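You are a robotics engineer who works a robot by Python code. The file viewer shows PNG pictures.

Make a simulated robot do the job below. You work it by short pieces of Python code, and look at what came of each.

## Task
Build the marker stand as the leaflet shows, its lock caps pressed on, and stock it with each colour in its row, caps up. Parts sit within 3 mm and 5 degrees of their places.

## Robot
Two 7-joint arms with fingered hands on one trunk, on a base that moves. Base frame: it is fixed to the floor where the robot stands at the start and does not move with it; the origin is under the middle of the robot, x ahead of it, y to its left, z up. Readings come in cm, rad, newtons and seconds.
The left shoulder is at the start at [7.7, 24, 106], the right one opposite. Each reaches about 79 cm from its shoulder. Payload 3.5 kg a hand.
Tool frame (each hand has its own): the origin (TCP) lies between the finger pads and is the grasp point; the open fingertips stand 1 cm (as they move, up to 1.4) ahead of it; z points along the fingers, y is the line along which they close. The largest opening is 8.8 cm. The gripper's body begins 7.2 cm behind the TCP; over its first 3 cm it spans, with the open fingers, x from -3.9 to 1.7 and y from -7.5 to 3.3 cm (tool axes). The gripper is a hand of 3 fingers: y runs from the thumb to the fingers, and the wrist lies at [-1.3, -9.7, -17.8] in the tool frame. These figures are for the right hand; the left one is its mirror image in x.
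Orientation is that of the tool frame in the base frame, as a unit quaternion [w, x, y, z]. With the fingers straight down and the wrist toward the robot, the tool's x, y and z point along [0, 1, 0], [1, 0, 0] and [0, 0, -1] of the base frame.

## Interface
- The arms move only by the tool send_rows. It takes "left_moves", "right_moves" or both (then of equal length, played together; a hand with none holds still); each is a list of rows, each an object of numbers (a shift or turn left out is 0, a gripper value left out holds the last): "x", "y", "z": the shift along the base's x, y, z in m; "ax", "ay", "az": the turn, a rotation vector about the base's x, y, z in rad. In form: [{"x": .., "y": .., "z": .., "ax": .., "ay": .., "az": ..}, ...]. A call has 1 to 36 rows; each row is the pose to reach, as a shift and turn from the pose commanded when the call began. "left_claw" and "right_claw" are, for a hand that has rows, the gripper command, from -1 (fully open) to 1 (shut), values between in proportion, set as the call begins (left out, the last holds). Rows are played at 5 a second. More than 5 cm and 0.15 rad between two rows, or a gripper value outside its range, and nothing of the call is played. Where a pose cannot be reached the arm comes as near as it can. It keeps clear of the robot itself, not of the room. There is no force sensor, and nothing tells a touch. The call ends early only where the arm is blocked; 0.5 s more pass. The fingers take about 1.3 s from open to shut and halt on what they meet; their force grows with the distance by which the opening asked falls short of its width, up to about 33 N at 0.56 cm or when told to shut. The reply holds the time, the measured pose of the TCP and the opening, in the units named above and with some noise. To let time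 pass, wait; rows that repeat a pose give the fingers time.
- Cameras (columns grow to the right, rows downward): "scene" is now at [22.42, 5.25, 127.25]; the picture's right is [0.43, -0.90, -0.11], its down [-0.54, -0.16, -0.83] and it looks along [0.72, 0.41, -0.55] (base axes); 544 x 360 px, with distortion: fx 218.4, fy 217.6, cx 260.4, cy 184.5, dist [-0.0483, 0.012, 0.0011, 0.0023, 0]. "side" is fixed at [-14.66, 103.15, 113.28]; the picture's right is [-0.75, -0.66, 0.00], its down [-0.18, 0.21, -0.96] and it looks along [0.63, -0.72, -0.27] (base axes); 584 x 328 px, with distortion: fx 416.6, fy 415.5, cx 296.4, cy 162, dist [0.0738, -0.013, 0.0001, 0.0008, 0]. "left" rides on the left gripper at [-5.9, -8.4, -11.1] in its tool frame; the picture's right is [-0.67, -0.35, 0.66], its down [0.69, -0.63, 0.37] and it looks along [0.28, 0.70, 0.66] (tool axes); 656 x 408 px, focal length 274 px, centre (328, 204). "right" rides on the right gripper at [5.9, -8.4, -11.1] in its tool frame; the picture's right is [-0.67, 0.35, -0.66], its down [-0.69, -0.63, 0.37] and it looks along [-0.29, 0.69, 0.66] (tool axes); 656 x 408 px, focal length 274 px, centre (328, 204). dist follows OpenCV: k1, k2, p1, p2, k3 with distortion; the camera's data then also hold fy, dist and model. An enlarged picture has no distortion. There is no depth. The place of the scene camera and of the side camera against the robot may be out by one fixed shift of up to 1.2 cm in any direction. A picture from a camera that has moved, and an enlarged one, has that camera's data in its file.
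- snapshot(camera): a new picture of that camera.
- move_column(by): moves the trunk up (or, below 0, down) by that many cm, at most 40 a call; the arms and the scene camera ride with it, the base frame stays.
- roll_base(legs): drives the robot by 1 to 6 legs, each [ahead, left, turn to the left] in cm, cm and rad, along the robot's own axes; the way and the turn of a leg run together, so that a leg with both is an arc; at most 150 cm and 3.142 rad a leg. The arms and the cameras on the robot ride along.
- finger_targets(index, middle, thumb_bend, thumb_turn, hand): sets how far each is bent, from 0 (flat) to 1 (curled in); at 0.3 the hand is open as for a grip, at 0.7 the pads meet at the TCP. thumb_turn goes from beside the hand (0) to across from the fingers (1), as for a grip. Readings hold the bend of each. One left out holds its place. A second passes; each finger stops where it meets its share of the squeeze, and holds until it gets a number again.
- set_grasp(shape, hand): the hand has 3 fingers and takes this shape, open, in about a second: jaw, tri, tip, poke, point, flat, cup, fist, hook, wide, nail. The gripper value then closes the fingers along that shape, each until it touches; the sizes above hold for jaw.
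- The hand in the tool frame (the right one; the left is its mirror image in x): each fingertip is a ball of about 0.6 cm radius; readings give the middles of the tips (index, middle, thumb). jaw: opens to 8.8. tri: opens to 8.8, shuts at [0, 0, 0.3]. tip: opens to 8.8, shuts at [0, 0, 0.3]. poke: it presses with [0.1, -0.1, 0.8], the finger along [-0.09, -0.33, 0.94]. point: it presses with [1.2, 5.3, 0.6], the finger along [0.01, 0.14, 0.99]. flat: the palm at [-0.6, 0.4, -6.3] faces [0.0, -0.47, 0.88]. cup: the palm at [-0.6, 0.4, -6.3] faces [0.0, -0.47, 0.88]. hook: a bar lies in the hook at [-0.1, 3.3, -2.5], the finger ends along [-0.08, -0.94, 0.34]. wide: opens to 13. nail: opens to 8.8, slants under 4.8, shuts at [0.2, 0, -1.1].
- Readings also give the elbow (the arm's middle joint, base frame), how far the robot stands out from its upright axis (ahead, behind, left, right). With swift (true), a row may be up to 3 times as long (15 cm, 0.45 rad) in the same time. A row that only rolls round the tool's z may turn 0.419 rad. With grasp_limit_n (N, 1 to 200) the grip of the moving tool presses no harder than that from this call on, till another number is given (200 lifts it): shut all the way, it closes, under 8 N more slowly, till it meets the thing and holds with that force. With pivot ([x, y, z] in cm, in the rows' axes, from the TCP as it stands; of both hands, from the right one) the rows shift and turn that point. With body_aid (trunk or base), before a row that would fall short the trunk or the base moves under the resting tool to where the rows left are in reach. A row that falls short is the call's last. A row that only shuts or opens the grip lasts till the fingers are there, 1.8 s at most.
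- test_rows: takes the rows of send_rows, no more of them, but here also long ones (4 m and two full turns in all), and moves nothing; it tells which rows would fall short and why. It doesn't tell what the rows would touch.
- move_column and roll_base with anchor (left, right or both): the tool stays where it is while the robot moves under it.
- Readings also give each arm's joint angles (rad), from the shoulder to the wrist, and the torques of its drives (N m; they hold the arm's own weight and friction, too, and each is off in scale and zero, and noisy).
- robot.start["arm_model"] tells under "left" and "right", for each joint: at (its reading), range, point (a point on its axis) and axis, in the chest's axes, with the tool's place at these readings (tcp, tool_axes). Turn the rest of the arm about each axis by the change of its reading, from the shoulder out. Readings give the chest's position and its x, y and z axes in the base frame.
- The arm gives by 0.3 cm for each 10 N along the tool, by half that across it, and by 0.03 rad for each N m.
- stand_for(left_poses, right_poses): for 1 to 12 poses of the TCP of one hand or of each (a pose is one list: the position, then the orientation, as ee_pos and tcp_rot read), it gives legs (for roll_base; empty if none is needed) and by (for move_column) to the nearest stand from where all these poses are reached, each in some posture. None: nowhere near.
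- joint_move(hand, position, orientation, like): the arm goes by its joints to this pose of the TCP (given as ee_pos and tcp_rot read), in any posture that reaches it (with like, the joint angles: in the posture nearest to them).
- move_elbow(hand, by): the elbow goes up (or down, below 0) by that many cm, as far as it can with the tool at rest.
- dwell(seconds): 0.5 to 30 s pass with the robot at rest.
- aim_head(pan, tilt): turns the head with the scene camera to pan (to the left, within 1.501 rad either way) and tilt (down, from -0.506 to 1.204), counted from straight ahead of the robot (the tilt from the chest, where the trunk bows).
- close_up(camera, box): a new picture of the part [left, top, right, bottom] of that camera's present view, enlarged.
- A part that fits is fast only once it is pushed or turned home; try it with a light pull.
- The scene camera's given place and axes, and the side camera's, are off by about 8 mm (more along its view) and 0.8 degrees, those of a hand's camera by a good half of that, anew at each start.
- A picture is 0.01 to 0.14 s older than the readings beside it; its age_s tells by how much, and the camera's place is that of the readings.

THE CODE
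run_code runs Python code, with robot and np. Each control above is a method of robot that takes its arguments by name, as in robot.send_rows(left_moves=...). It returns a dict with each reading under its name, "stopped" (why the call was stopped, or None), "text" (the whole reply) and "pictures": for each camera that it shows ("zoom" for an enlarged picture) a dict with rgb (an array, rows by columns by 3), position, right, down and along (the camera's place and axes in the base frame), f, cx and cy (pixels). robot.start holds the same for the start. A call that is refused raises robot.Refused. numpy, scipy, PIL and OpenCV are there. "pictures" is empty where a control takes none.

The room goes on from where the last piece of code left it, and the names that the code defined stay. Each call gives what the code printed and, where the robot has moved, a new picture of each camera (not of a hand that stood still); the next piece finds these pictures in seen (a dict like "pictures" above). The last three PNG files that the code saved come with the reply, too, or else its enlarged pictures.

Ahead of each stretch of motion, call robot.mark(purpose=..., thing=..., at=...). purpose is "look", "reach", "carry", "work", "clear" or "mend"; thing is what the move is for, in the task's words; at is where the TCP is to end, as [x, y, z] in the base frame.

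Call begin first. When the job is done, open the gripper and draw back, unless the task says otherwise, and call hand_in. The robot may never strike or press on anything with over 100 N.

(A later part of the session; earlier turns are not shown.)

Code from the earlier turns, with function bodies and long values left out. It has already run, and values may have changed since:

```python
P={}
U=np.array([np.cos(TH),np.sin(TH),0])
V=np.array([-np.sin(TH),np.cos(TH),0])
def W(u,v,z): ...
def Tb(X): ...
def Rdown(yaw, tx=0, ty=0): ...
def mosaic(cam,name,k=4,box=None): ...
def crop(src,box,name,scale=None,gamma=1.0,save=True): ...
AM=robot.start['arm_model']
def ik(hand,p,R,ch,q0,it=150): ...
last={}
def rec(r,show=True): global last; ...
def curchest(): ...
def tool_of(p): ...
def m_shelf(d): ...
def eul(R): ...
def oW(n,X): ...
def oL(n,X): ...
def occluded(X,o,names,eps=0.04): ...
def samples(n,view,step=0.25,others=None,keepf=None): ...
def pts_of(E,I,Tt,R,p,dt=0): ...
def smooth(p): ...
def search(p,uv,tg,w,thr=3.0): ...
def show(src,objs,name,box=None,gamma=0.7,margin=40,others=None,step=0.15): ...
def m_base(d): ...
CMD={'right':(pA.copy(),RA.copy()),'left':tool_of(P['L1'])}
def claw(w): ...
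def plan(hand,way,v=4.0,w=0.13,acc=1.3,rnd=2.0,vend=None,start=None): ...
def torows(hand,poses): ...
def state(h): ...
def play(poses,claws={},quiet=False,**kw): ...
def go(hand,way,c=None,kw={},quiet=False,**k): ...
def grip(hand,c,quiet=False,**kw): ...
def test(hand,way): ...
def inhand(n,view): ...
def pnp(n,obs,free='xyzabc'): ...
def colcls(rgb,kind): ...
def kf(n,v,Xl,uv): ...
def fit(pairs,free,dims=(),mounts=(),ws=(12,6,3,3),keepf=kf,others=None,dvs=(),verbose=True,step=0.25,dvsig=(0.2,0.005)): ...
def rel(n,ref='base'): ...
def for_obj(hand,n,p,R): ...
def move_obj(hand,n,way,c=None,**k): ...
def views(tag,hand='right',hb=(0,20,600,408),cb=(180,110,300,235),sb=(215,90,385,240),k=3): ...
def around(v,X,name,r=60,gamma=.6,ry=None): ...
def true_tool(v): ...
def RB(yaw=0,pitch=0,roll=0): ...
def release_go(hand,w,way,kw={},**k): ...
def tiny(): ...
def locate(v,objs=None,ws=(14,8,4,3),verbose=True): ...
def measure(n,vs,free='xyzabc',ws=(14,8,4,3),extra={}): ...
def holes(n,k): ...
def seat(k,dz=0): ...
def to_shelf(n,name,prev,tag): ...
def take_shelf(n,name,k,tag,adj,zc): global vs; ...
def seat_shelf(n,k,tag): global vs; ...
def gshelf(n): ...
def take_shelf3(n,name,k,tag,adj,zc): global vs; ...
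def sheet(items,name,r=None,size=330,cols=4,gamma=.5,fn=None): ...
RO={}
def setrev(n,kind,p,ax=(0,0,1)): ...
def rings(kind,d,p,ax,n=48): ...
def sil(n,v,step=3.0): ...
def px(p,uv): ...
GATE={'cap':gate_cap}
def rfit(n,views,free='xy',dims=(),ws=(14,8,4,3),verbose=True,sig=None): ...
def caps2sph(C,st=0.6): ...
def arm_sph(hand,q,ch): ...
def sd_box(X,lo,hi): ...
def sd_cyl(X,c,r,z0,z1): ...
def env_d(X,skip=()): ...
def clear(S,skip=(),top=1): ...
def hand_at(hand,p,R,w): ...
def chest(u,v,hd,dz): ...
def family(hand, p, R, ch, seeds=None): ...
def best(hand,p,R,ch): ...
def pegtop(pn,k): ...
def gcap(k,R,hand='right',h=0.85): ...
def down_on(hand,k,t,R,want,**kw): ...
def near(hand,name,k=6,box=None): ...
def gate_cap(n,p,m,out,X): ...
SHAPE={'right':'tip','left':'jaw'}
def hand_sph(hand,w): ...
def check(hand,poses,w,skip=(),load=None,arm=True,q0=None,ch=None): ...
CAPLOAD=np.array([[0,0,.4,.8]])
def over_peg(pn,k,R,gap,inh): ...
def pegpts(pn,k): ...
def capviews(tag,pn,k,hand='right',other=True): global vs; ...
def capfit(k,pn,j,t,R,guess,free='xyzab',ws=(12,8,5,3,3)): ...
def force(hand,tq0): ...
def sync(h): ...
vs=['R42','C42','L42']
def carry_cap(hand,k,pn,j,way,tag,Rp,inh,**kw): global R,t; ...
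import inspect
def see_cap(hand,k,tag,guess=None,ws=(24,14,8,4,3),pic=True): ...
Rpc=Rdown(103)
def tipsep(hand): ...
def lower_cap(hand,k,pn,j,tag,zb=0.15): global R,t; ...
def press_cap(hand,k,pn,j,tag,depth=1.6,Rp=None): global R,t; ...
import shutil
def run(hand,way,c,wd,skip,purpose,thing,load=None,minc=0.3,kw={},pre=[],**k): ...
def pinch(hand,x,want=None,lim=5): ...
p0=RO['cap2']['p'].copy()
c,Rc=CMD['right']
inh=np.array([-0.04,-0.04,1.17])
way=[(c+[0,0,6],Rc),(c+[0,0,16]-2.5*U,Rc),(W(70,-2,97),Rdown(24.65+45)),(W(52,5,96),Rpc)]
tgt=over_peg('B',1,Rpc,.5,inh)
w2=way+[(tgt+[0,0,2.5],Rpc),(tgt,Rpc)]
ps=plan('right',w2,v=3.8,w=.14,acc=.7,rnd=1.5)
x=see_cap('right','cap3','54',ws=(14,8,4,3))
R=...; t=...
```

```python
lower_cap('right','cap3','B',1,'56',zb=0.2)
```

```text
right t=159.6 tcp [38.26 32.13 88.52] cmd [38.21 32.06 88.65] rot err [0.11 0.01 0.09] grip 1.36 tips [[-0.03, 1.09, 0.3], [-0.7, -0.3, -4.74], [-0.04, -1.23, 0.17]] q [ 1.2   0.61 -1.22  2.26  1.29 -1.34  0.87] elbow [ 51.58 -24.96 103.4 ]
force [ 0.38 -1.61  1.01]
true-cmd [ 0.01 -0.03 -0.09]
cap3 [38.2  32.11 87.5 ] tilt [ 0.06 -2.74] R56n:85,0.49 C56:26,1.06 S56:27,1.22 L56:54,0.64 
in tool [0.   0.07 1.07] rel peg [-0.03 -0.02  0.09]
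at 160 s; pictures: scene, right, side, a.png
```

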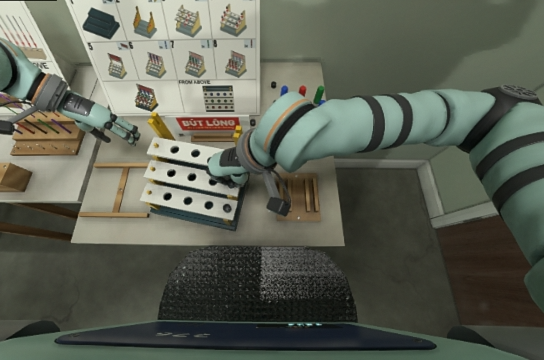

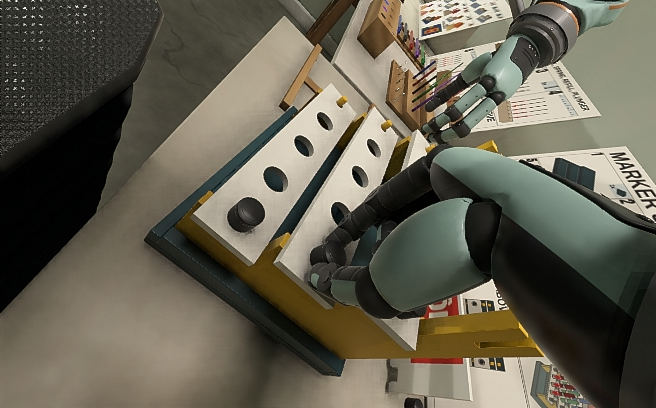

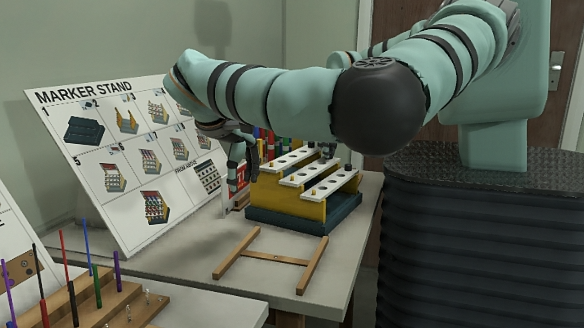

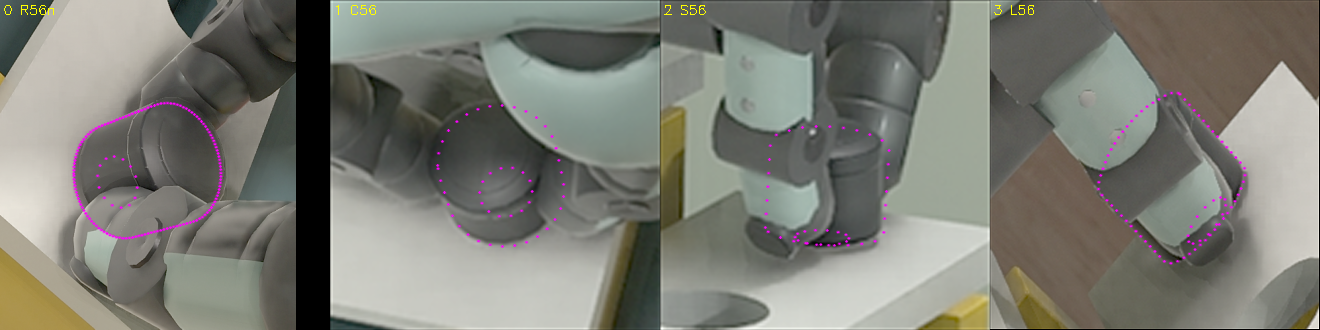

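```python
def press_cap(hand,k,pn,j,tag,depth=1.6,Rp=None,meas=True):
    global t,R
    c,Rc=CMD[hand]; Rp=Rc if Rp is None else Rp; pt=pegtop(pn,j); off=(t-c)*[1,1,0]*.7
    top=pt+[0,0,2.85]-off+Rp@np.array([0,.12,0]); bot=top+[0,0,depth-2.85]
    robot.mark(purpose='work',thing='lock cap',at=bot.tolist())
    play({hand:[(c,Rc),(c,Rc),(c+(top-c)*[0,0,.35],Rc),(c+(top-c)*[.5,.5,.85],Rp),(top,Rp)]},{hand:claw(2.3)},quiet=True)
    grip(hand,1.0,grasp_limit_n=12,quiet=True); tq0=np.array(last[hand+'_joint torques']); print('shut',last[hand+'_fingertips'])
    if meas:
        t,R=capviews(tag+'a',pn,j,hand); capfit(k,pn,j,t,R,pt+[0,0,.1]); shutil.copy('a.png','b.png')
    play({hand:[(top+(bot-top)*s,Rp) for s in (.35,.65,.87,1,1)]}); print('force',force(hand,tq0))
    t,R=capviews(tag,pn,j,hand); capfit(k,pn,j,t,R,pt+[0,0,.1]); print('tcp over shelf',t-pt)
press_cap('right','cap3','B',1,'57')
```

```text
shut [[0.14, 0.17, 0.3], [-0.65, -0.23, -4.1], [-0.03, -0.53, 0.29]]
true-cmd [-0.05  0.01 -0.07]
cap3 [38.18 32.13 87.46] tilt [0.   0.61] R57an:114,0.37 C57a:36,0.29 S57a:52,0.45 L57a:95,0.37 
in tool [-0.02 -0.16  2.72] rel peg [-0.04  0.01  0.06]
right t=168.9 tcp [38.08 32.26 89.8 ] cmd [38.19 32.26 89.  ] rot err [ 0.24 -0.09  0.09] grip 0.0 tips [[0.22, 0.23, 0.36], [-0.57, -0.27, -4.0], [-0.22, -0.27, 0.17]] q [ 1.23  0.61 -1.19  2.26  1.33 -1.36  0.89] elbow [ 51.93 -24.65 104.04]
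force [ -0.38   4.77 -28.12]
true-cmd [-0.09 -0.06  0.85]
cap3 [38.15 32.25 87.48] tilt [ 0.39 -0.25] R57n:104,0.42 C57:35,1.52 S57:46,0.70 L57:92,0.88 
in tool [-0.06  0.02  2.37] rel peg [-0.04  0.13  0.08]
tcp over shelf [-0.12  0.08  2.45]
at 171 s; pictures: scene, right, side, b.png, a.png
```

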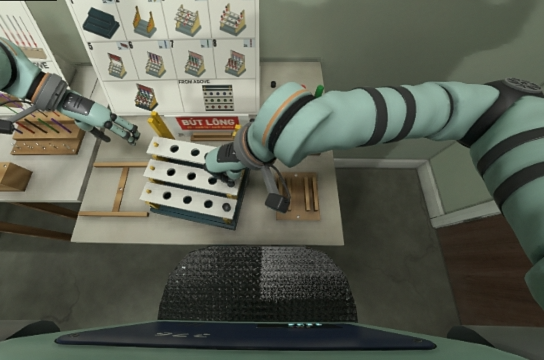

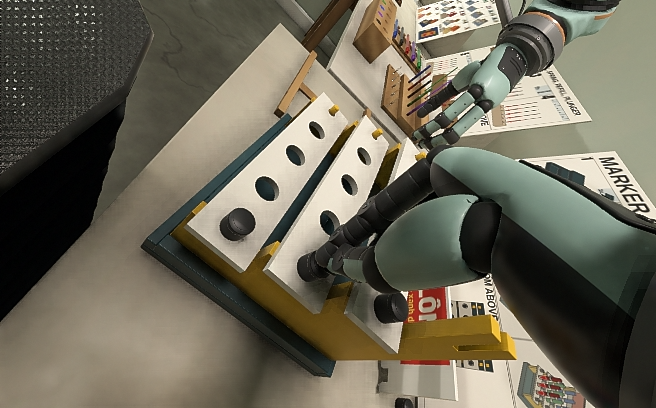

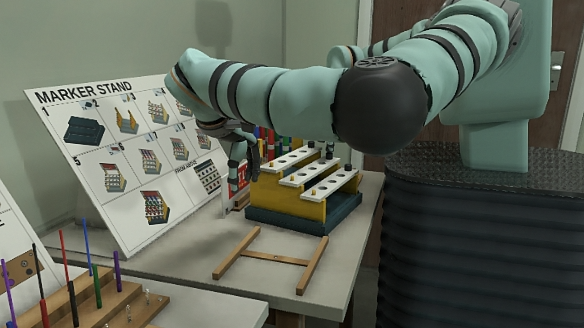

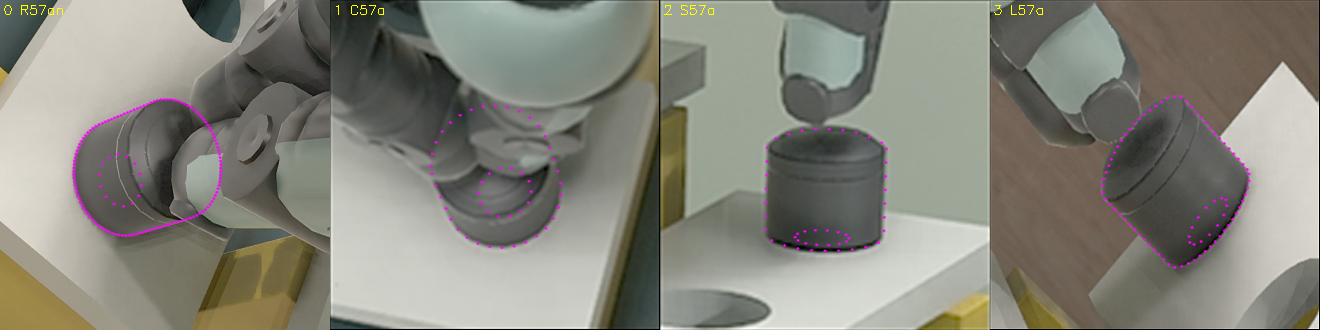

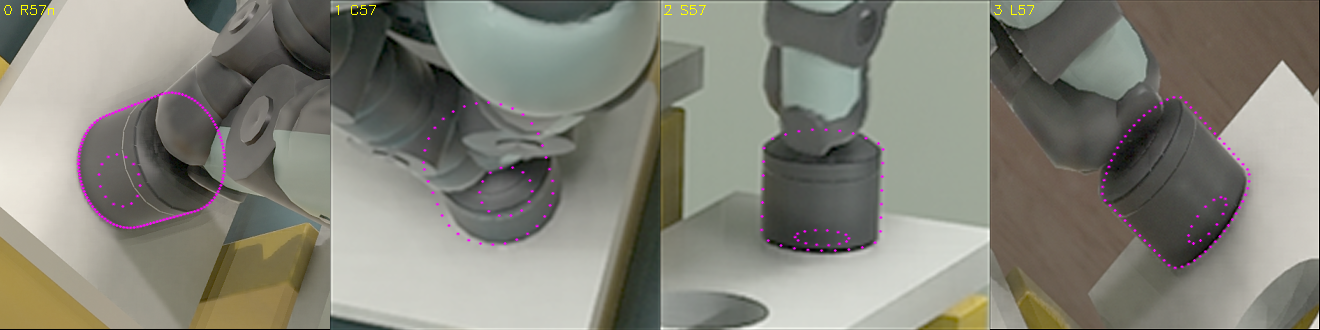

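```python
c,Rc=CMD['right']; pt=pegtop('B',2); top=pt+[0,0,2.85]+Rc@np.array([0,.1,0])+[0.03,0,0]; bot=top+[0,0,1.6-2.85]
way=[(c+[0,0,3.9],Rc),(top+[0,0,.9]-1.5*(top-c)/np.linalg.norm(top-c)*[1,1,0],Rc),(top+[0,0,.5],Rc),(top,Rc)]
ps=plan('right',way,v=2.0,acc=.8,rnd=.8)
print(check('right',ps[2:],0.2,[]))
robot.mark(purpose='mend',thing='lock cap',at=bot.tolist())
play({'right':ps}); tq0=np.array(last['right_joint torques'])
t,R=capviews('58','B',1,'right'); setrev('cap3','cap',pegtop('B',1)+[0,0,.07]); vs=['R58']+vs[1:]; capfit('cap3','B',1,t,R,pegtop('B',1)+[0,0,.07]); print('tcp rel B2',t-pt)
measure('s2',['R58','C58','S58','L58'])
```

```text
5 rows: hand (0.46, 'cap3', 0) load (99,) arm (12.85, 'B', 4) margin 0.25 ikerr 0.001
0.46
right t=173.0 tcp [42.64 33.33 92.41] cmd [42.61 33.23 92.26] rot err [0.1  0.13 0.21] grip 0.0 tips [[0.45, -0.36, 0.15], [-0.69, -0.29, -4.53], [-0.41, 0.42, -0.03]] q [ 1.29  0.68 -1.12  2.17  1.49 -1.3   0.73] elbow [ 52.47 -25.83 106.67]
true-cmd [0.02 0.01 0.04]
cap3 [38.21 32.1  87.49] tilt [-0.07  0.7 ] R58:96,0.15 C58:58,0.14 S58:53,0.65 L58:62,0.11 
in tool [ 4.56 -0.11  4.81] rel peg [-0.01 -0.02  0.08]
tcp rel B2 [0.03 0.1  2.89]
base/R58:74,0.14 base/C58:193,0.65 base/S58:247,0.81 base/L58:6,0.88 A/R58:119,0.81 A/C58:12,0.99 A/S58:99,0.53 B/R58:108,1.02 B/C58:73,0.56 B/S58:62,0.59 B/L58:30,0.51 s1/R58:247,0.35 s1/C58:197,0.23 s1/S58:253,0.16 s1/L58:67,0.36 s2/R58:244,0.34 s2/C58:207,0.32 s2/S58:259,0.19 s2/L58:169,0.50 s3/R58:217,0.34 s3/C58:193,0.45 s3/S58:252,0.65 s3/L58:141,0.44
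s2 [36.35 40.31 87.43] yaw,pitch,roll [12.7  -0.22  0.  ]
R58 dv [-0.03 -0.1  -0.02] [-0.04  0.14 -0.03]; C58 dv [0.22 0.05 0.08] [-0.03  0.16 -0.11]; L58 dv [ 0.06 -0.12 -0.02] [ 0.14 -0.04 -0.14]; 
s2 (array([-1.19, -0.02,  9.44]), array([-0.33, -0.22,  0.  ]))
at 173 s; pictures: scene, right, side, a.png
```

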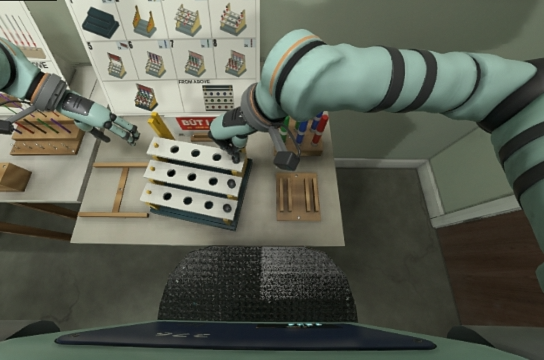

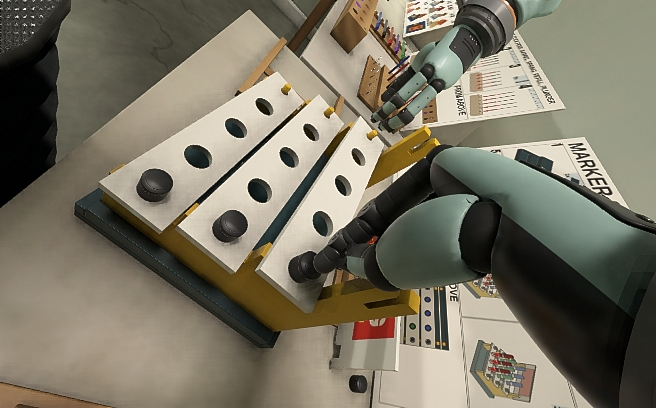

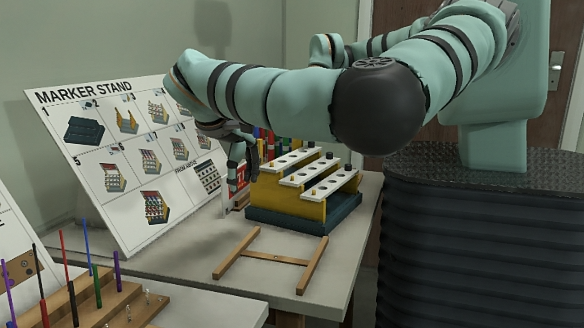

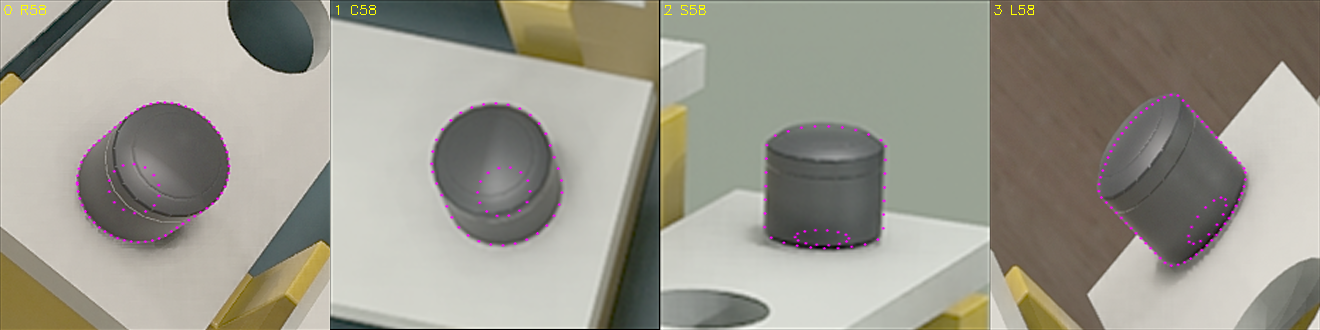

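```python
grip('right',claw(0.9),quiet=True); print(last['right_fingertips'])
grip('right',1.0,grasp_limit_n=9,quiet=True); print(last['right_fingertips']); tq0=np.array(last['right_joint torques'])
tp=np.array(last['right_fingertips'])
if tp[0,1]-tp[2,1]>0.4:
    play({'right':[(top+(bot-top)*s,Rc) for s in (.35,.7,.92,1)]}); print('force',force('right',tq0))
    t,R=capviews('59','B',2,'right'); capfit('cap4','B',2,t,R,pt+[0,0,.08]); print('tcp over shelf',t-pt)
```

```text
[[0.2, 0.34, 0.27], [-0.84, -0.27, -3.93], [-0.49, -0.38, 0.06]]
[[0.23, 0.29, 0.29], [-0.79, -0.3, -4.28], [0.02, -0.41, 0.25]]
right t=176.3 tcp [42.63 33.3  91.83] cmd [42.61 33.23 91.01] rot err [ 0.25 -0.2   0.1 ] grip 0.0 tips [[0.07, 0.42, 0.33], [-0.81, -0.25, -4.77], [-0.15, -0.38, 0.2]] q [ 1.27  0.67 -1.12  2.16  1.48 -1.31  0.72] elbow [ 52.2  -26.03 105.96]
force [ -0.33   3.19 -21.83]
true-cmd [-0.03 -0.09  0.85]
cap4 [42.61 33.1  89.45] tilt [-0.55 -1.13] R59n:113,0.39 C59:34,0.77 S59:52,0.95 L59:72,0.58 
in tool [-0.01 -0.05  2.4 ] rel peg [-0.01 -0.03  0.05]
tcp over shelf [-0.03  0.01  2.45]
at 176 s; pictures: scene, right, side, a.png
```

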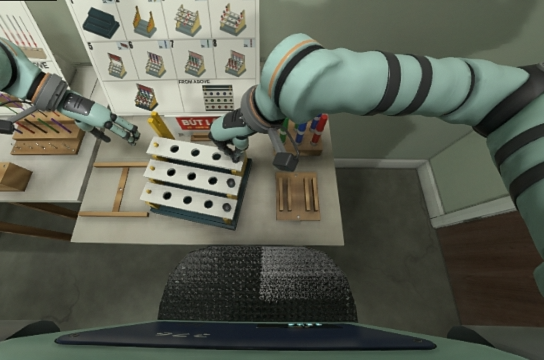

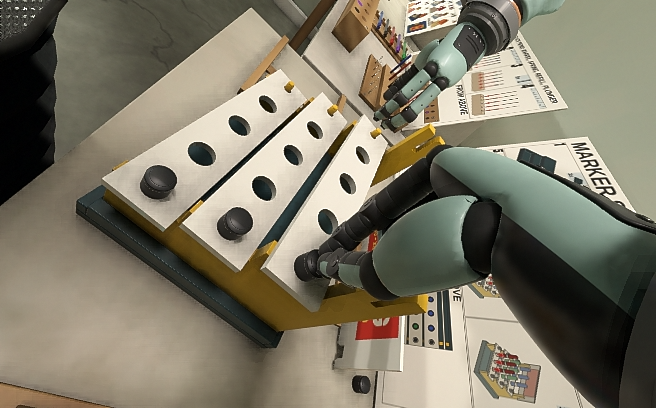

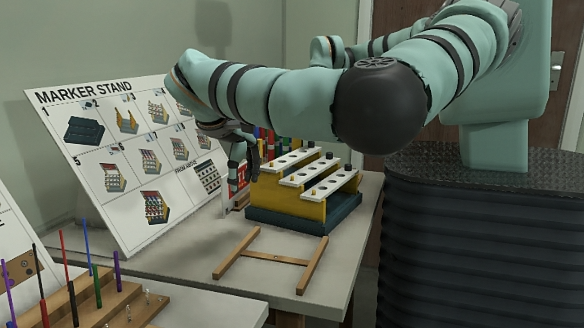

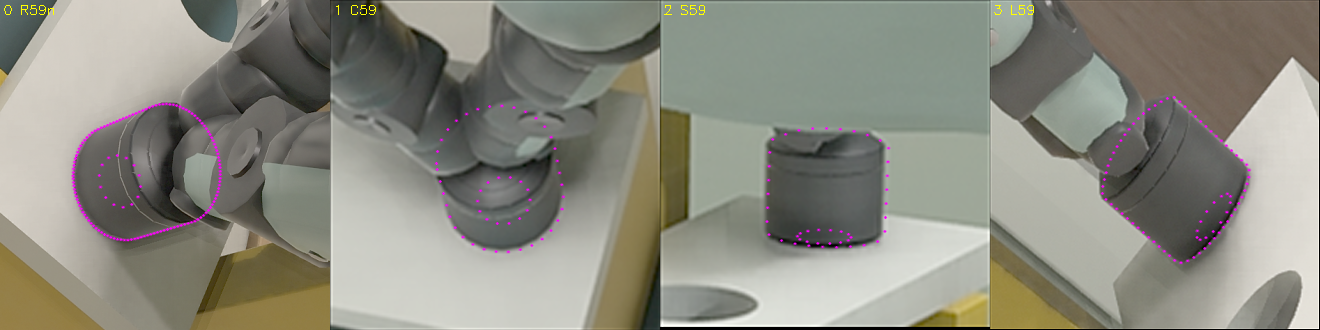

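```python
c,Rc=CMD['right']; R2_=Rdown(24.65+12); p2=RO['cap2']['p']+[0,0,1.4]
robot.mark(purpose='clear',thing='lock cap',at=(c+[0,0,2]).tolist())
play({'right':[(c+[0,0,.8],Rc),(c+[0,0,2],Rc)]},quiet=True)
way=[(c+[0,0,5.5]-1.0*V,Rc),(c+[0,0,6.5]+2*U-5*V,Rc),(W(68,1,97.5),Rdown(24.65+42)),(W(81,2.5,96),R2_),(p2+[0,0,7]-.5*V,R2_),(p2,R2_)]
if run('right',way,claw(3.0),3.0,['cap2','cap4'],'reach','lock cap',v=4,w=.14,acc=.9,rnd=2,vend=(1.5,1.0)):
    x=see_cap('right','cap2','60')
```

```text
20 rows: hand (1.19, 'B', 0) load (99,) arm (1.97, 'mB1', 19) margin 0.31 ikerr 0.001
right t=181.7 tcp [74.17 38.29 79.45] cmd [74.19 38.36 79.35] rot err [-0.05  0.15 -0.14] grip 3.15 tips [[0.0, 2.09, 0.27], [-0.72, -0.29, -4.04], [-0.01, -2.22, 0.25]] q [ 1.28  0.4  -1.17  1.    1.04 -1.05  1.1 ] elbow [ 52.82 -18.44 103.43]
tmp [74.16 38.43 77.95] tilt [0. 0.] R60:154,0.32 
cap in tool [0.07 0.02 1.4 ] moved [-0.03  0.07 -0.  ]
at 182 s; pictures: scene, right, side, a.png
```

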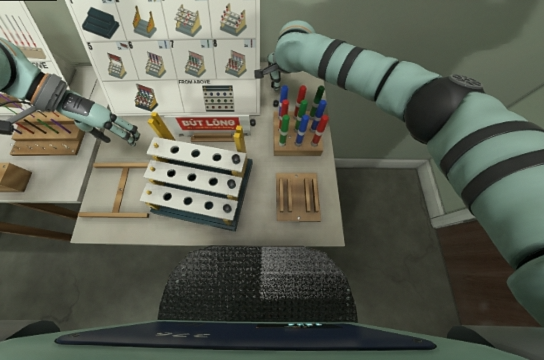

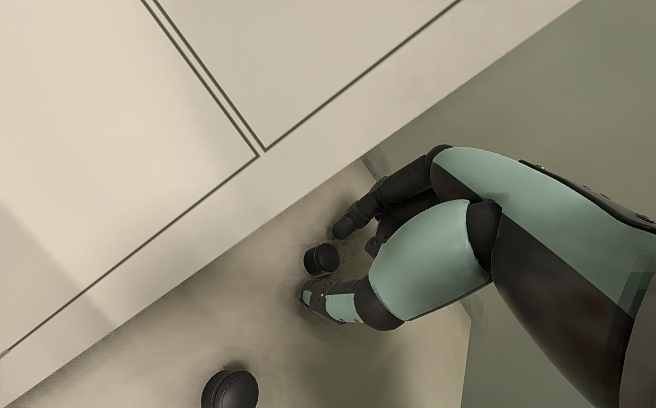

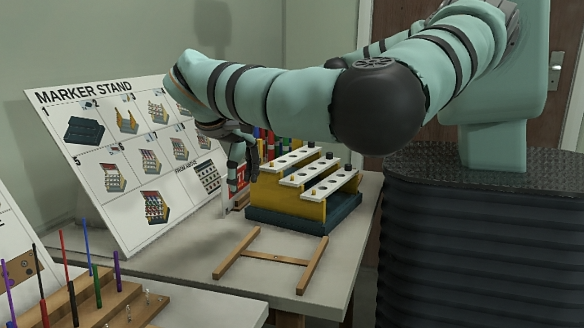

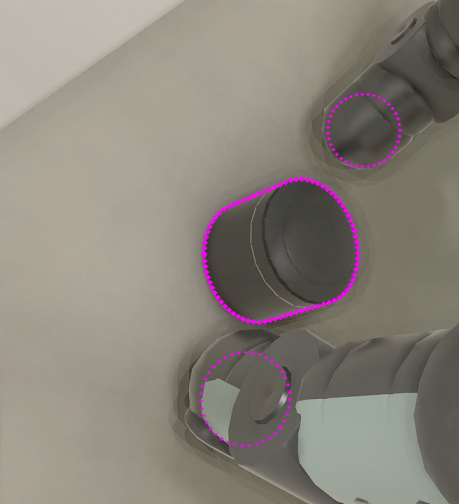

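```python
def pinch(hand,x,want=None,lim=5):
    c,Rc=CMD[hand]; want=np.array(want if want is not None else ([-0.03,0.0,1.2] if hand=='right' else [0.0,0.0,1.2])); d=Rc@(x-want)
    robot.mark(purpose='reach',thing='lock cap',at=(c+d).tolist())
    play({hand:[(c+d,Rc)]*5},{hand:1.0},grasp_limit_n=lim)
    sep=tipsep(hand); print('tip separation',sep); return sep>1.9
ok=pinch('right',x)
c,Rc=CMD['right']
x=see_cap('right','cap2','61',ws=(14,8,4,3))
inh=np.array([-0.03,0.0,1.15])
for yw in (103,85,70):
    Rp=Rdown(yw); tgt=over_peg('A',0,Rp,.5,inh)
    way=[(c+[0,0,6]-.5*V,Rc),(c+[0,0,17]-1.5*U-1*V,Rc),(W(70,4,98),Rdown(24.65+30)),(W(50,19,97),Rp)]
    w2=way+[(tgt+[0,0,3],Rp),(tgt,Rp)]
    ps=plan('right',w2,v=3.8,w=.14,acc=.7,rnd=1.5); check('right',ps,1.1,['cap2'],CAPLOAD); print(check.q, Tb(tgt))
    print(clear(hand_at('right',tgt-[0,0,1.3],Rp,2.3),['s1'],4))
```

```text
right t=183.1 tcp [74.26 38.51 79.16] cmd [74.14 38.45 79.15] rot err [-0.05  0.15 -0.14] grip 1.14 tips [[0.03, 1.12, 0.31], [-0.73, -0.23, -4.23], [0.04, -1.16, 0.14]] q [ 1.28  0.39 -1.17  0.98  1.03 -1.04  1.1 ] elbow [ 52.84 -18.05 103.44]
tip separation 2.2800000000000002
tmp [74.02 38.4  78.09] tilt [0. 0.] R61:23,0.59 
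cap in tool [ 0.03 -0.13  1.06] moved [-0.14 -0.03  0.14]
24 rows: hand (1.15, 'A', 23) load (0.65, 'A', 23) arm (2.19, 'mB1', 0) margin 0.42 ikerr 0.001
[ 1.38  0.05 -1.27  1.69  1.24 -1.32  0.91] [47.11 30.76 87.94]
[(0.85, 'A'), (1.75, 's2'), (4.02, 'base'), (5.12, 's3')]
24 rows: hand (1.12, 'A', 23) load (0.65, 'A', 23) arm (2.19, 'mB1', 0) margin 0.37 ikerr 0.001
[ 1.45  0.02 -1.34  1.73  1.14 -1.48  1.41] [47.11 30.77 87.94]
[(0.79, 'A'), (1.48, 's2'), (4.19, 's3'), (4.3, 'base')]
24 rows: hand (1.1, 'A', 23) load (0.65, 'A', 23) arm (2.19, 'mB1', 0) margin 0.36 ikerr 0.001
[ 1.53 -0.03 -1.4   1.72  1.16 -1.64  1.81] [47.12 30.78 87.94]
[(0.74, 'A'), (0.86, 's2'), (3.6, 's3'), (4.13, 'base')]
at 183 s; pictures: scene, right, side, a.png
```

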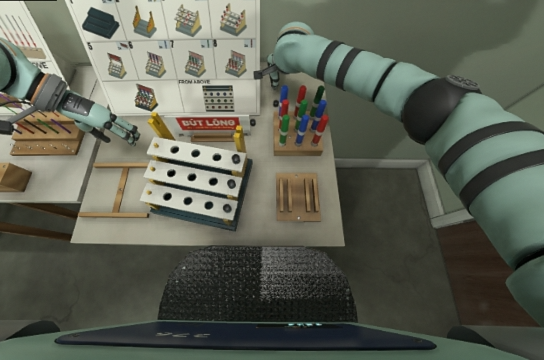

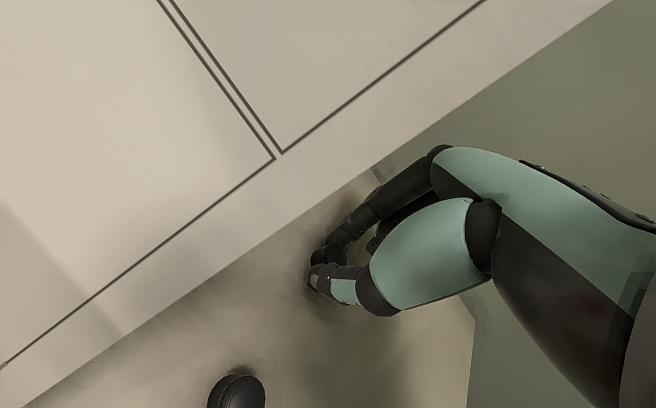

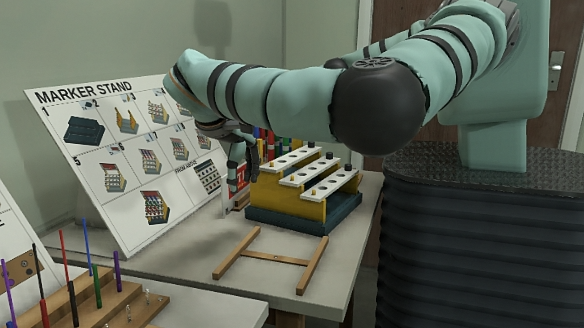

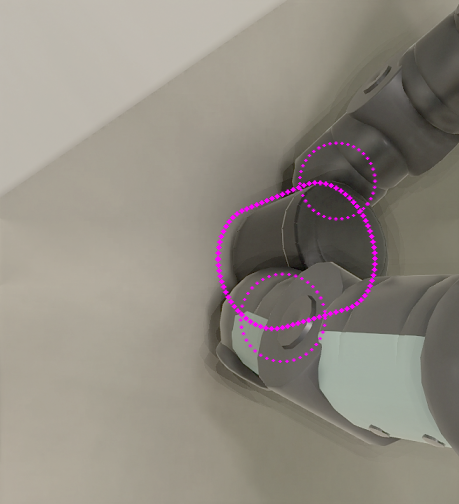

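```python
c,Rc=CMD['right']
x=see_cap('right','cap2','61',guess=c+Rc@np.array([-0.12,0,1.15]),ws=(8,6,5,4,3)); 
crop('R61',[250,200,620,540],'b',gamma=.4,scale=2); crop('R48',[250,200,620,540],'c',gamma=.4,scale=2)
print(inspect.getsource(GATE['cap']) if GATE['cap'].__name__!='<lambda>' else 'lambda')
```

```text
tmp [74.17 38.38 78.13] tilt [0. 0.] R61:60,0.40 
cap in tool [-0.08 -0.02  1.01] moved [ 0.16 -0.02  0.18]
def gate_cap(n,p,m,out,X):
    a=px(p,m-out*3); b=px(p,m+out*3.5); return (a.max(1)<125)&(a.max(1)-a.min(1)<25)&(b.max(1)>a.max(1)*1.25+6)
at 183 s; pictures: a.png, b.png, c.png
```

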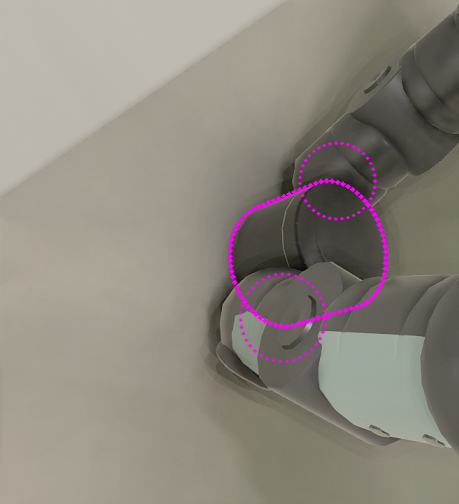

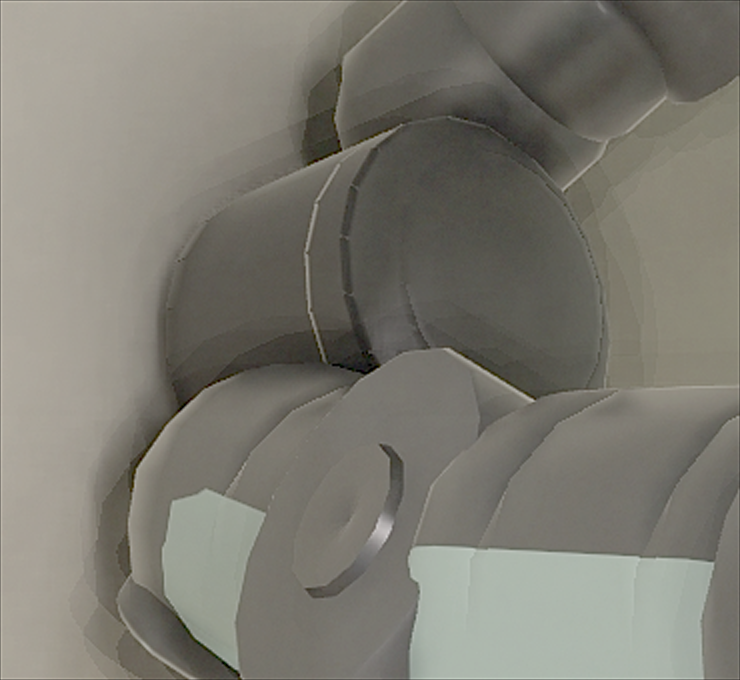

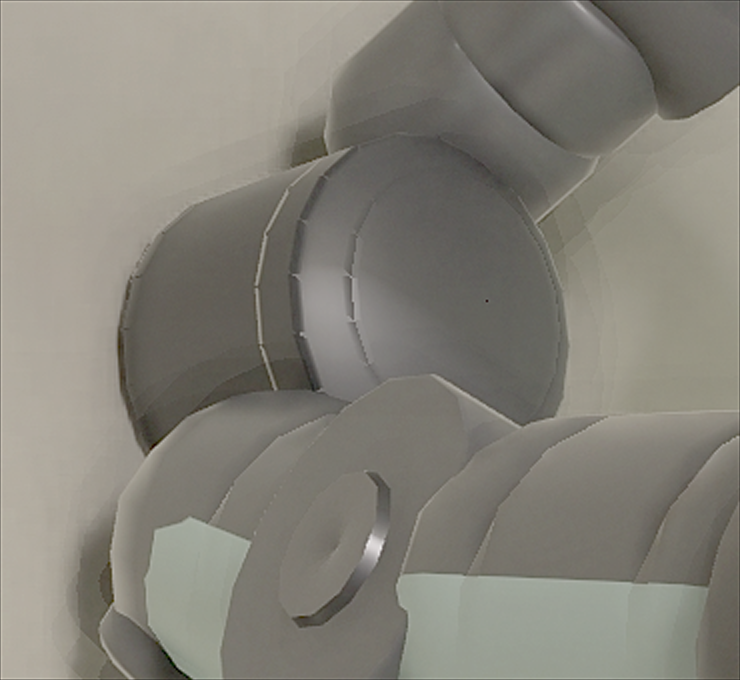

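```python
inh=np.array([-0.09,0.03,1.08]); Rp=Rdown(97); tgt=over_peg('A',0,Rp,.5,inh)
way=[(c+[0,0,6]-.5*V,Rc),(c+[0,0,17]-1.5*U-1*V,Rc),(W(70,5,98.5),Rdown(24.65+30)),(W(51,21,97),Rp)]
w2=way+[(tgt+[0,0,3],Rp),(tgt,Rp)]
if run('right',w2,None,1.1,['cap2'],'carry','lock cap',load=CAPLOAD,v=3.8,w=.14,acc=.7,rnd=1.5):
    t,R=capviews('62','A',0,'right'); capfit('cap2','A',0,t,R,t+R@inh)
```

```text
24 rows: hand (1.09, 'A', 23) load (0.58, 'A', 23) arm (2.17, 'mB1', 0) margin 0.44 ikerr 0.001
right t=188.4 tcp [29.93 47.59 87.99] cmd [29.94 47.57 87.87] rot err [ 0.23  0.01 -0.  ] grip 0.99 tips [[0.05, 1.07, 0.45], [-0.72, -0.29, -4.74], [0.09, -1.24, 0.25]] q [ 1.42  0.05 -1.32  1.73  1.19 -1.34  1.11] elbow [ 52.18  -6.95 104.72]
true-cmd [-0.03 -0.01  0.07]
cap2 [30.01 47.64 86.88] tilt [1.07 1.44] R62n:96,0.30 C62:5,0.14 S62:25,0.39 L62:48,0.70 
in tool [-0.11  0.07  1.06] rel peg [-0.01  0.04  1.47]
at 188 s; pictures: scene, right, side, a.png
```

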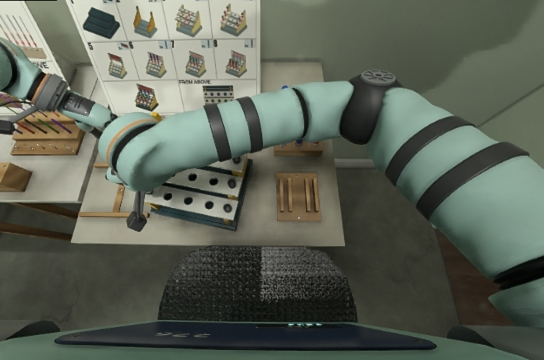

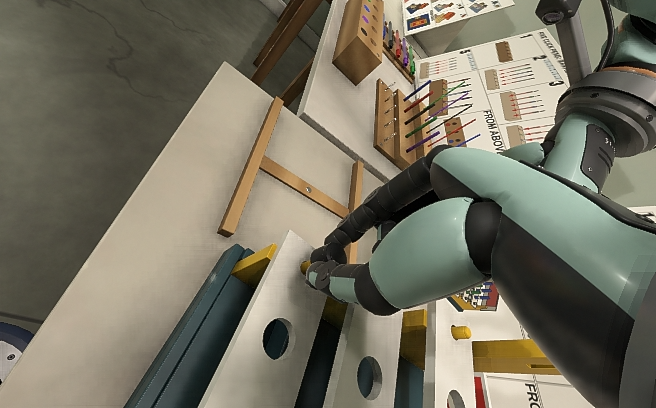

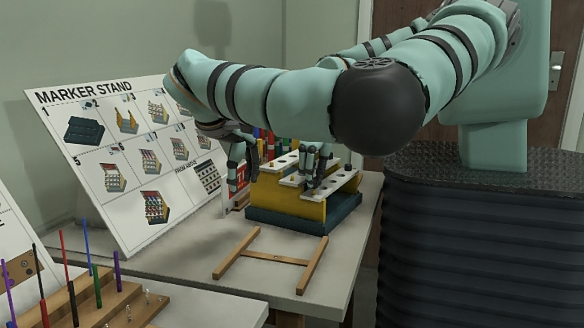

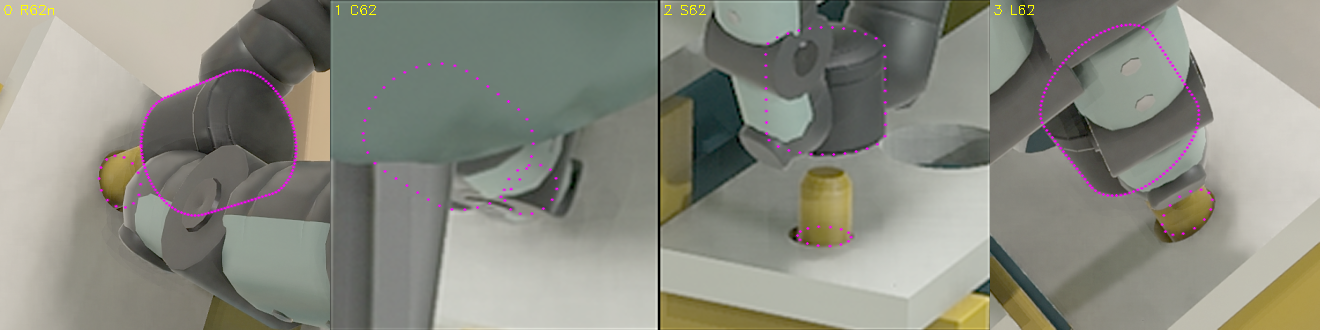

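```python
def press_cap(hand,k,pn,j,tag,depth=1.65,Rp=None,yoff=.1):
    global t,R
    c,Rc=CMD[hand]; Rp=Rc if Rp is None else Rp; pt=pegtop(pn,j); off=(t-c)*[1,1,0]*.7
    top=pt+[0,0,2.85]-off+Rp@np.array([0,yoff,0]); bot=top+[0,0,depth-2.85]
    robot.mark(purpose='work',thing='lock cap',at=bot.tolist())
    play({hand:[(c,Rc),(c,Rc),(c+(top-c)*[0,0,.35],Rc),(c+(top-c)*[.5,.5,.85],Rp),(top,Rp)]},{hand:claw(2.2)},quiet=True)
    grip(hand,1.0,grasp_limit_n=9,quiet=True); tq0=np.array(last[hand+'_joint torques']); print('shut',last[hand+'_fingertips'])
    play({hand:[(top+(bot-top)*s,Rp) for s in (.35,.7,.92,1)]}); print('force',force(hand,tq0))
    t,R=capviews(tag,pn,j,hand); capfit(k,pn,j,t,R,pt+[0,0,.07]); print('tcp over shelf',t-pt)
lower_cap('right','cap2','A',0,'63',zb=0.25); shutil.copy('a.png','b.png')
d=RO['cap2']['p']-pegtop('A',0)
if np.hypot(*d[:2])<.15 and d[2]<.45: press_cap('right','cap2','A',0,'64')
```

```text
right t=189.8 tcp [29.98 47.48 86.59] cmd [29.96 47.53 86.65] rot err [ 0.23  0.01 -0.  ] grip 0.99 tips [[0.05, 1.07, 0.45], [-0.72, -0.29, -4.74], [0.02, -1.16, 0.23]] q [ 1.4   0.04 -1.34  1.71  1.15 -1.32  1.1 ] elbow [ 51.79  -7.01 103.74]
force [ 0.61 -1.41  1.77]
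true-cmd [-0.06  0.03  0.01]
cap2 [29.99 47.62 85.65] tilt [-2.37  0.14] R63n:70,0.84 C63:6,1.27 S63:15,1.07 L63:10,1.33 
in tool [-0.11  0.06  1.01] rel peg [-0.03  0.03  0.24]
shut [[0.12, 0.34, 0.34], [-0.74, -0.24, -3.99], [0.0, -0.63, 0.32]]
right t=194.7 tcp [29.91 47.73 87.79] cmd [30.05 47.69 87.06] rot err [0.45 0.14 0.22] grip 0.0 tips [[0.25, -0.07, 0.23], [-0.69, -0.28, -4.44], [-0.41, 0.09, 0.12]] q [ 1.42  0.05 -1.32  1.71  1.18 -1.33  1.1 ] elbow [ 52.16  -6.8  104.75]
force [  3.23   1.12 -20.33]
true-cmd [-0.25 -0.03  0.71]
cap2 [30.02 47.64 85.47] tilt [0.29 0.33] R64n:99,0.33 C64:30,0.49 S64:53,0.48 L64:97,0.21 
in tool [-0.23 -0.06  2.3 ] rel peg [0.   0.03 0.07]
tcp over shelf [-0.22  0.05  2.36]
at 195 s; pictures: scene, right, side, b.png, a.png
```

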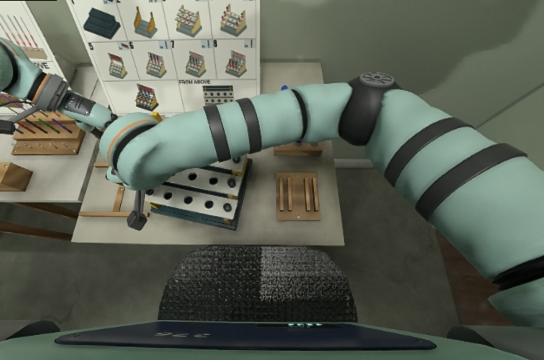

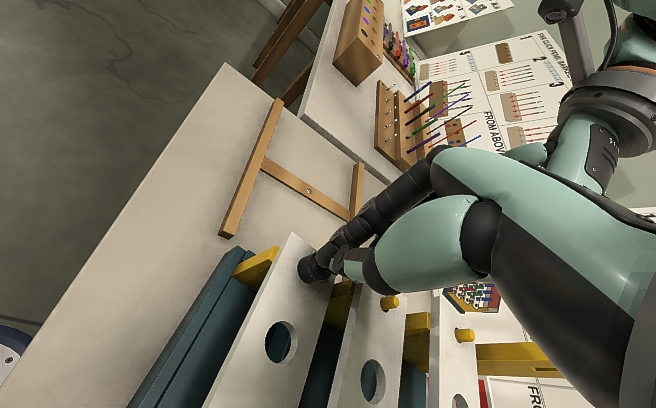

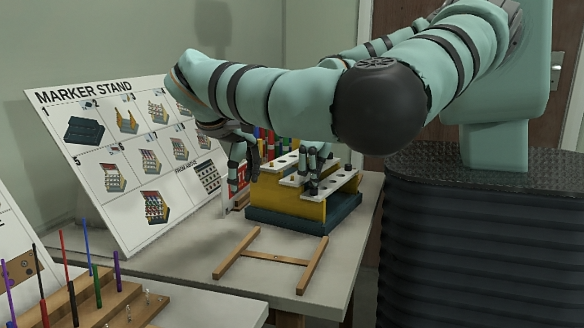

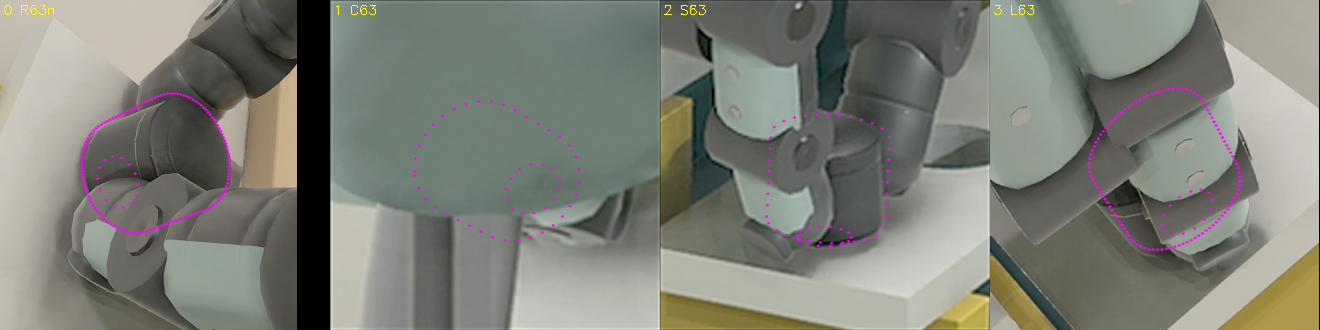

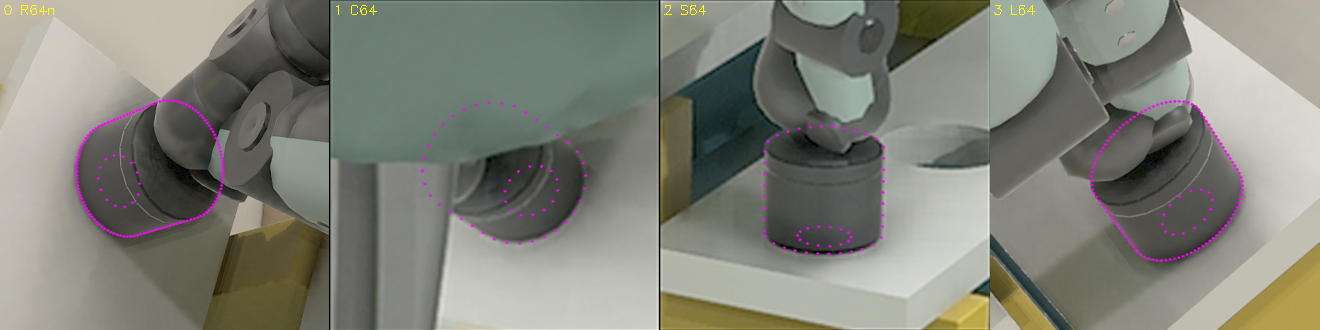

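```python
SHAPE['left']='tip'
ql=np.array(last['left_joint angles']); rg=np.array(AM['left']['range'])
for k in ('cap5','cap1'):
    res=[]
    for ya in range(-120,-30,6):
        for tx in (-10,0,10):
            for ty in (-10,0,10):
                Rg=Rdown(24.65+ya,tx,ty); p=RO[k]['p']+[0,0,.85]-Rg@np.array([0,0,.35])
                cl=clear(hand_at('left',p,Rg,2.6),[k],3)
                if cl[0][0]<0.6: continue
                q,e,el=ik('left',p,Rg,curchest(),ql,80)
                if e>0.02: continue
                ca=clear(arm_sph('left',q,curchest()),[k])
                res.append((cl[0][0],ya,tx,ty,round(min((q-rg[:,0]).min(),(rg[:,1]-q).min()),2),q.round(2),cl,ca))
    res.sort(key=lambda r:-r[0]+.03*(abs(r[2])+abs(r[3])))
    print(k)
    for r in res[:9]: print('  ',r)
tiny()
```

```text
cap5
   (2.04, -90, 0, 0, np.float64(0.84), array([ 1.01,  0.44, -0.8 ,  1.24,  1.78, -1.38, -0.5 ]), [(2.04, 'sign'), (2.13, 'leaflet'), (2.17, 'holder')], (-1.28, 'A'))
   (1.94, -96, 0, 0, np.float64(0.82), array([ 1.04,  0.42, -0.8 ,  1.18,  1.85, -1.45, -0.61]), [(1.94, 'leaflet'), (1.99, 'sign'), (2.25, 'block')], (-1.08, 'A'))
   (1.76, -84, 0, 0, np.float64(0.86), array([ 0.99,  0.46, -0.81,  1.3 ,  1.69, -1.32, -0.38]), [(1.76, 'sign'), (1.96, 'leaflet'), (1.98, 'holder')], (-1.44, 'A'))
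   (1.75, -102, 0, 0, np.float64(0.79), array([ 1.07,  0.39, -0.8 ,  1.11,  1.92, -1.52, -0.71]), [(1.75, 'leaflet'), (1.93, 'sign'), (2.32, 'block')], (-0.7, 'A'))
   (1.57, -108, 0, 0, np.float64(0.77), array([ 1.1 ,  0.36, -0.8 ,  1.03,  1.99, -1.59, -0.8 ]), [(1.57, 'leaflet'), (1.86, 'sign'), (2.41, 'block')], (-0.38, 'A'))
   (1.73, -96, 0, -10, np.float64(0.75), array([ 1.14,  0.35, -0.83,  0.93,  2.05, -1.58, -0.61]), [(1.73, 'leaflet'), (2.21, 'block'), (2.64, 'mB1')], (-0.19, 'leaflet'))
   (1.43, -78, 0, 0, np.float64(0.88), array([ 0.97,  0.48, -0.82,  1.36,  1.61, -1.27, -0.25]), [(1.43, 'sign'), (1.77, 'leaflet'), (1.83, 'holder')], (-1.62, 'A'))
   (1.72, -102, 10, 0, np.float64(0.78), array([ 1.13,  0.37, -0.88,  1.13,  1.83, -1.56, -0.56]), [(1.72, 'block'), (1.88, 'leaflet'), (2.16, 'sign')], (0.69, 'A'))
   (1.39, -114, 0, 0, np.float64(0.74), array([ 1.13,  0.33, -0.8 ,  0.95,  2.05, -1.67, -0.89]), [(1.39, 'leaflet'), (1.81, 'sign'), (2.44, 'block')], (0.01, 'A'))
cap1
   (1.46, -60, 0, 10, np.float64(0.65), array([ 1.09,  0.25, -0.86,  1.13,  1.1 , -1.09,  0.09]), [(1.46, 'leaflet'), (1.84, 'mB1'), (2.06, 'block')], (0.55, 'A'))
   (1.31, -66, 0, 10, np.float64(0.65), array([ 1.1 ,  0.25, -0.84,  1.09,  1.2 , -1.09, -0.08]), [(1.31, 'leaflet'), (1.88, 'sign'), (2.13, 'mB1')], (0.44, 'A'))
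   (1.58, -72, 10, 10, np.float64(0.58), array([ 1.22,  0.18, -0.91,  0.92,  1.33, -1.22, -0.13]), [(1.58, 'leaflet'), (2.07, 'mB1'), (2.19, 'mR1')], (3.01, 'leaflet'))
   (1.52, -78, 10, 10, np.float64(0.58), array([ 1.23,  0.18, -0.89,  0.89,  1.39, -1.23, -0.29]), [(1.52, 'leaflet'), (2.26, 'mB1'), (2.86, 'block')], (2.48, 'leaflet'))
   (1.48, -84, 10, 10, np.float64(0.57), array([ 1.24,  0.17, -0.87,  0.85,  1.46, -1.25, -0.44]), [(1.48, 'leaflet'), (2.38, 'mB1'), (2.95, 'sign')], (1.93, 'leaflet'))
   (1.15, -72, 0, 10, np.float64(0.64), array([ 1.11,  0.24, -0.82,  1.05,  1.31, -1.09, -0.26]), [(1.15, 'leaflet'), (1.44, 'sign'), (2.36, 'mB1')], (0.41, 'A'))
   (1.04, -54, 0, 10, np.float64(0.64), array([ 1.09,  0.24, -0.87,  1.15,  1.01, -1.12,  0.26]), [(1.04, 'mR1'), (1.48, 'mB1'), (1.64, 'mG1')], (0.75, 'A'))
   (1.33, -48, -10, 10, np.float64(0.64), array([ 0.93,  0.24, -0.77,  1.28,  0.77, -1.  ,  0.31]), [(1.33, 'mB1'), (1.38, 'mG1'), (1.42, 'block')], (0.58, 'A'))
   (1.31, -90, 10, 10, np.float64(0.55), array([ 1.25,  0.15, -0.85,  0.79,  1.52, -1.28, -0.58]), [(1.31, 'leaflet'), (2.42, 'mB1'), (2.73, 'block')], (1.37, 'leaflet'))
at 195 s; pictures: z.png
```

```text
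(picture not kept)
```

```python
print(last['chest position'],last['chest axes'],last['robot x, y, heading'],last['trunk travel left (down, up)'],rg)
tiny()
```

```text
[14.05, 15.34, 114.23] [[0.8986, 0.4134, -0.1474], [-0.4181, 0.9084, -0.0012], [0.1334, 0.0627, 0.9891]] [13.01, 14.61, 0.431] [-21.9, 23.6] [[-1.15  2.97]
 [-0.4   2.57]
 [-2.57  2.57]
 [ 0.03  2.51]
 [-2.86  2.86]
 [-2.86  2.86]
 [-3.    3.  ]]
at 195 s; pictures: z.png
```

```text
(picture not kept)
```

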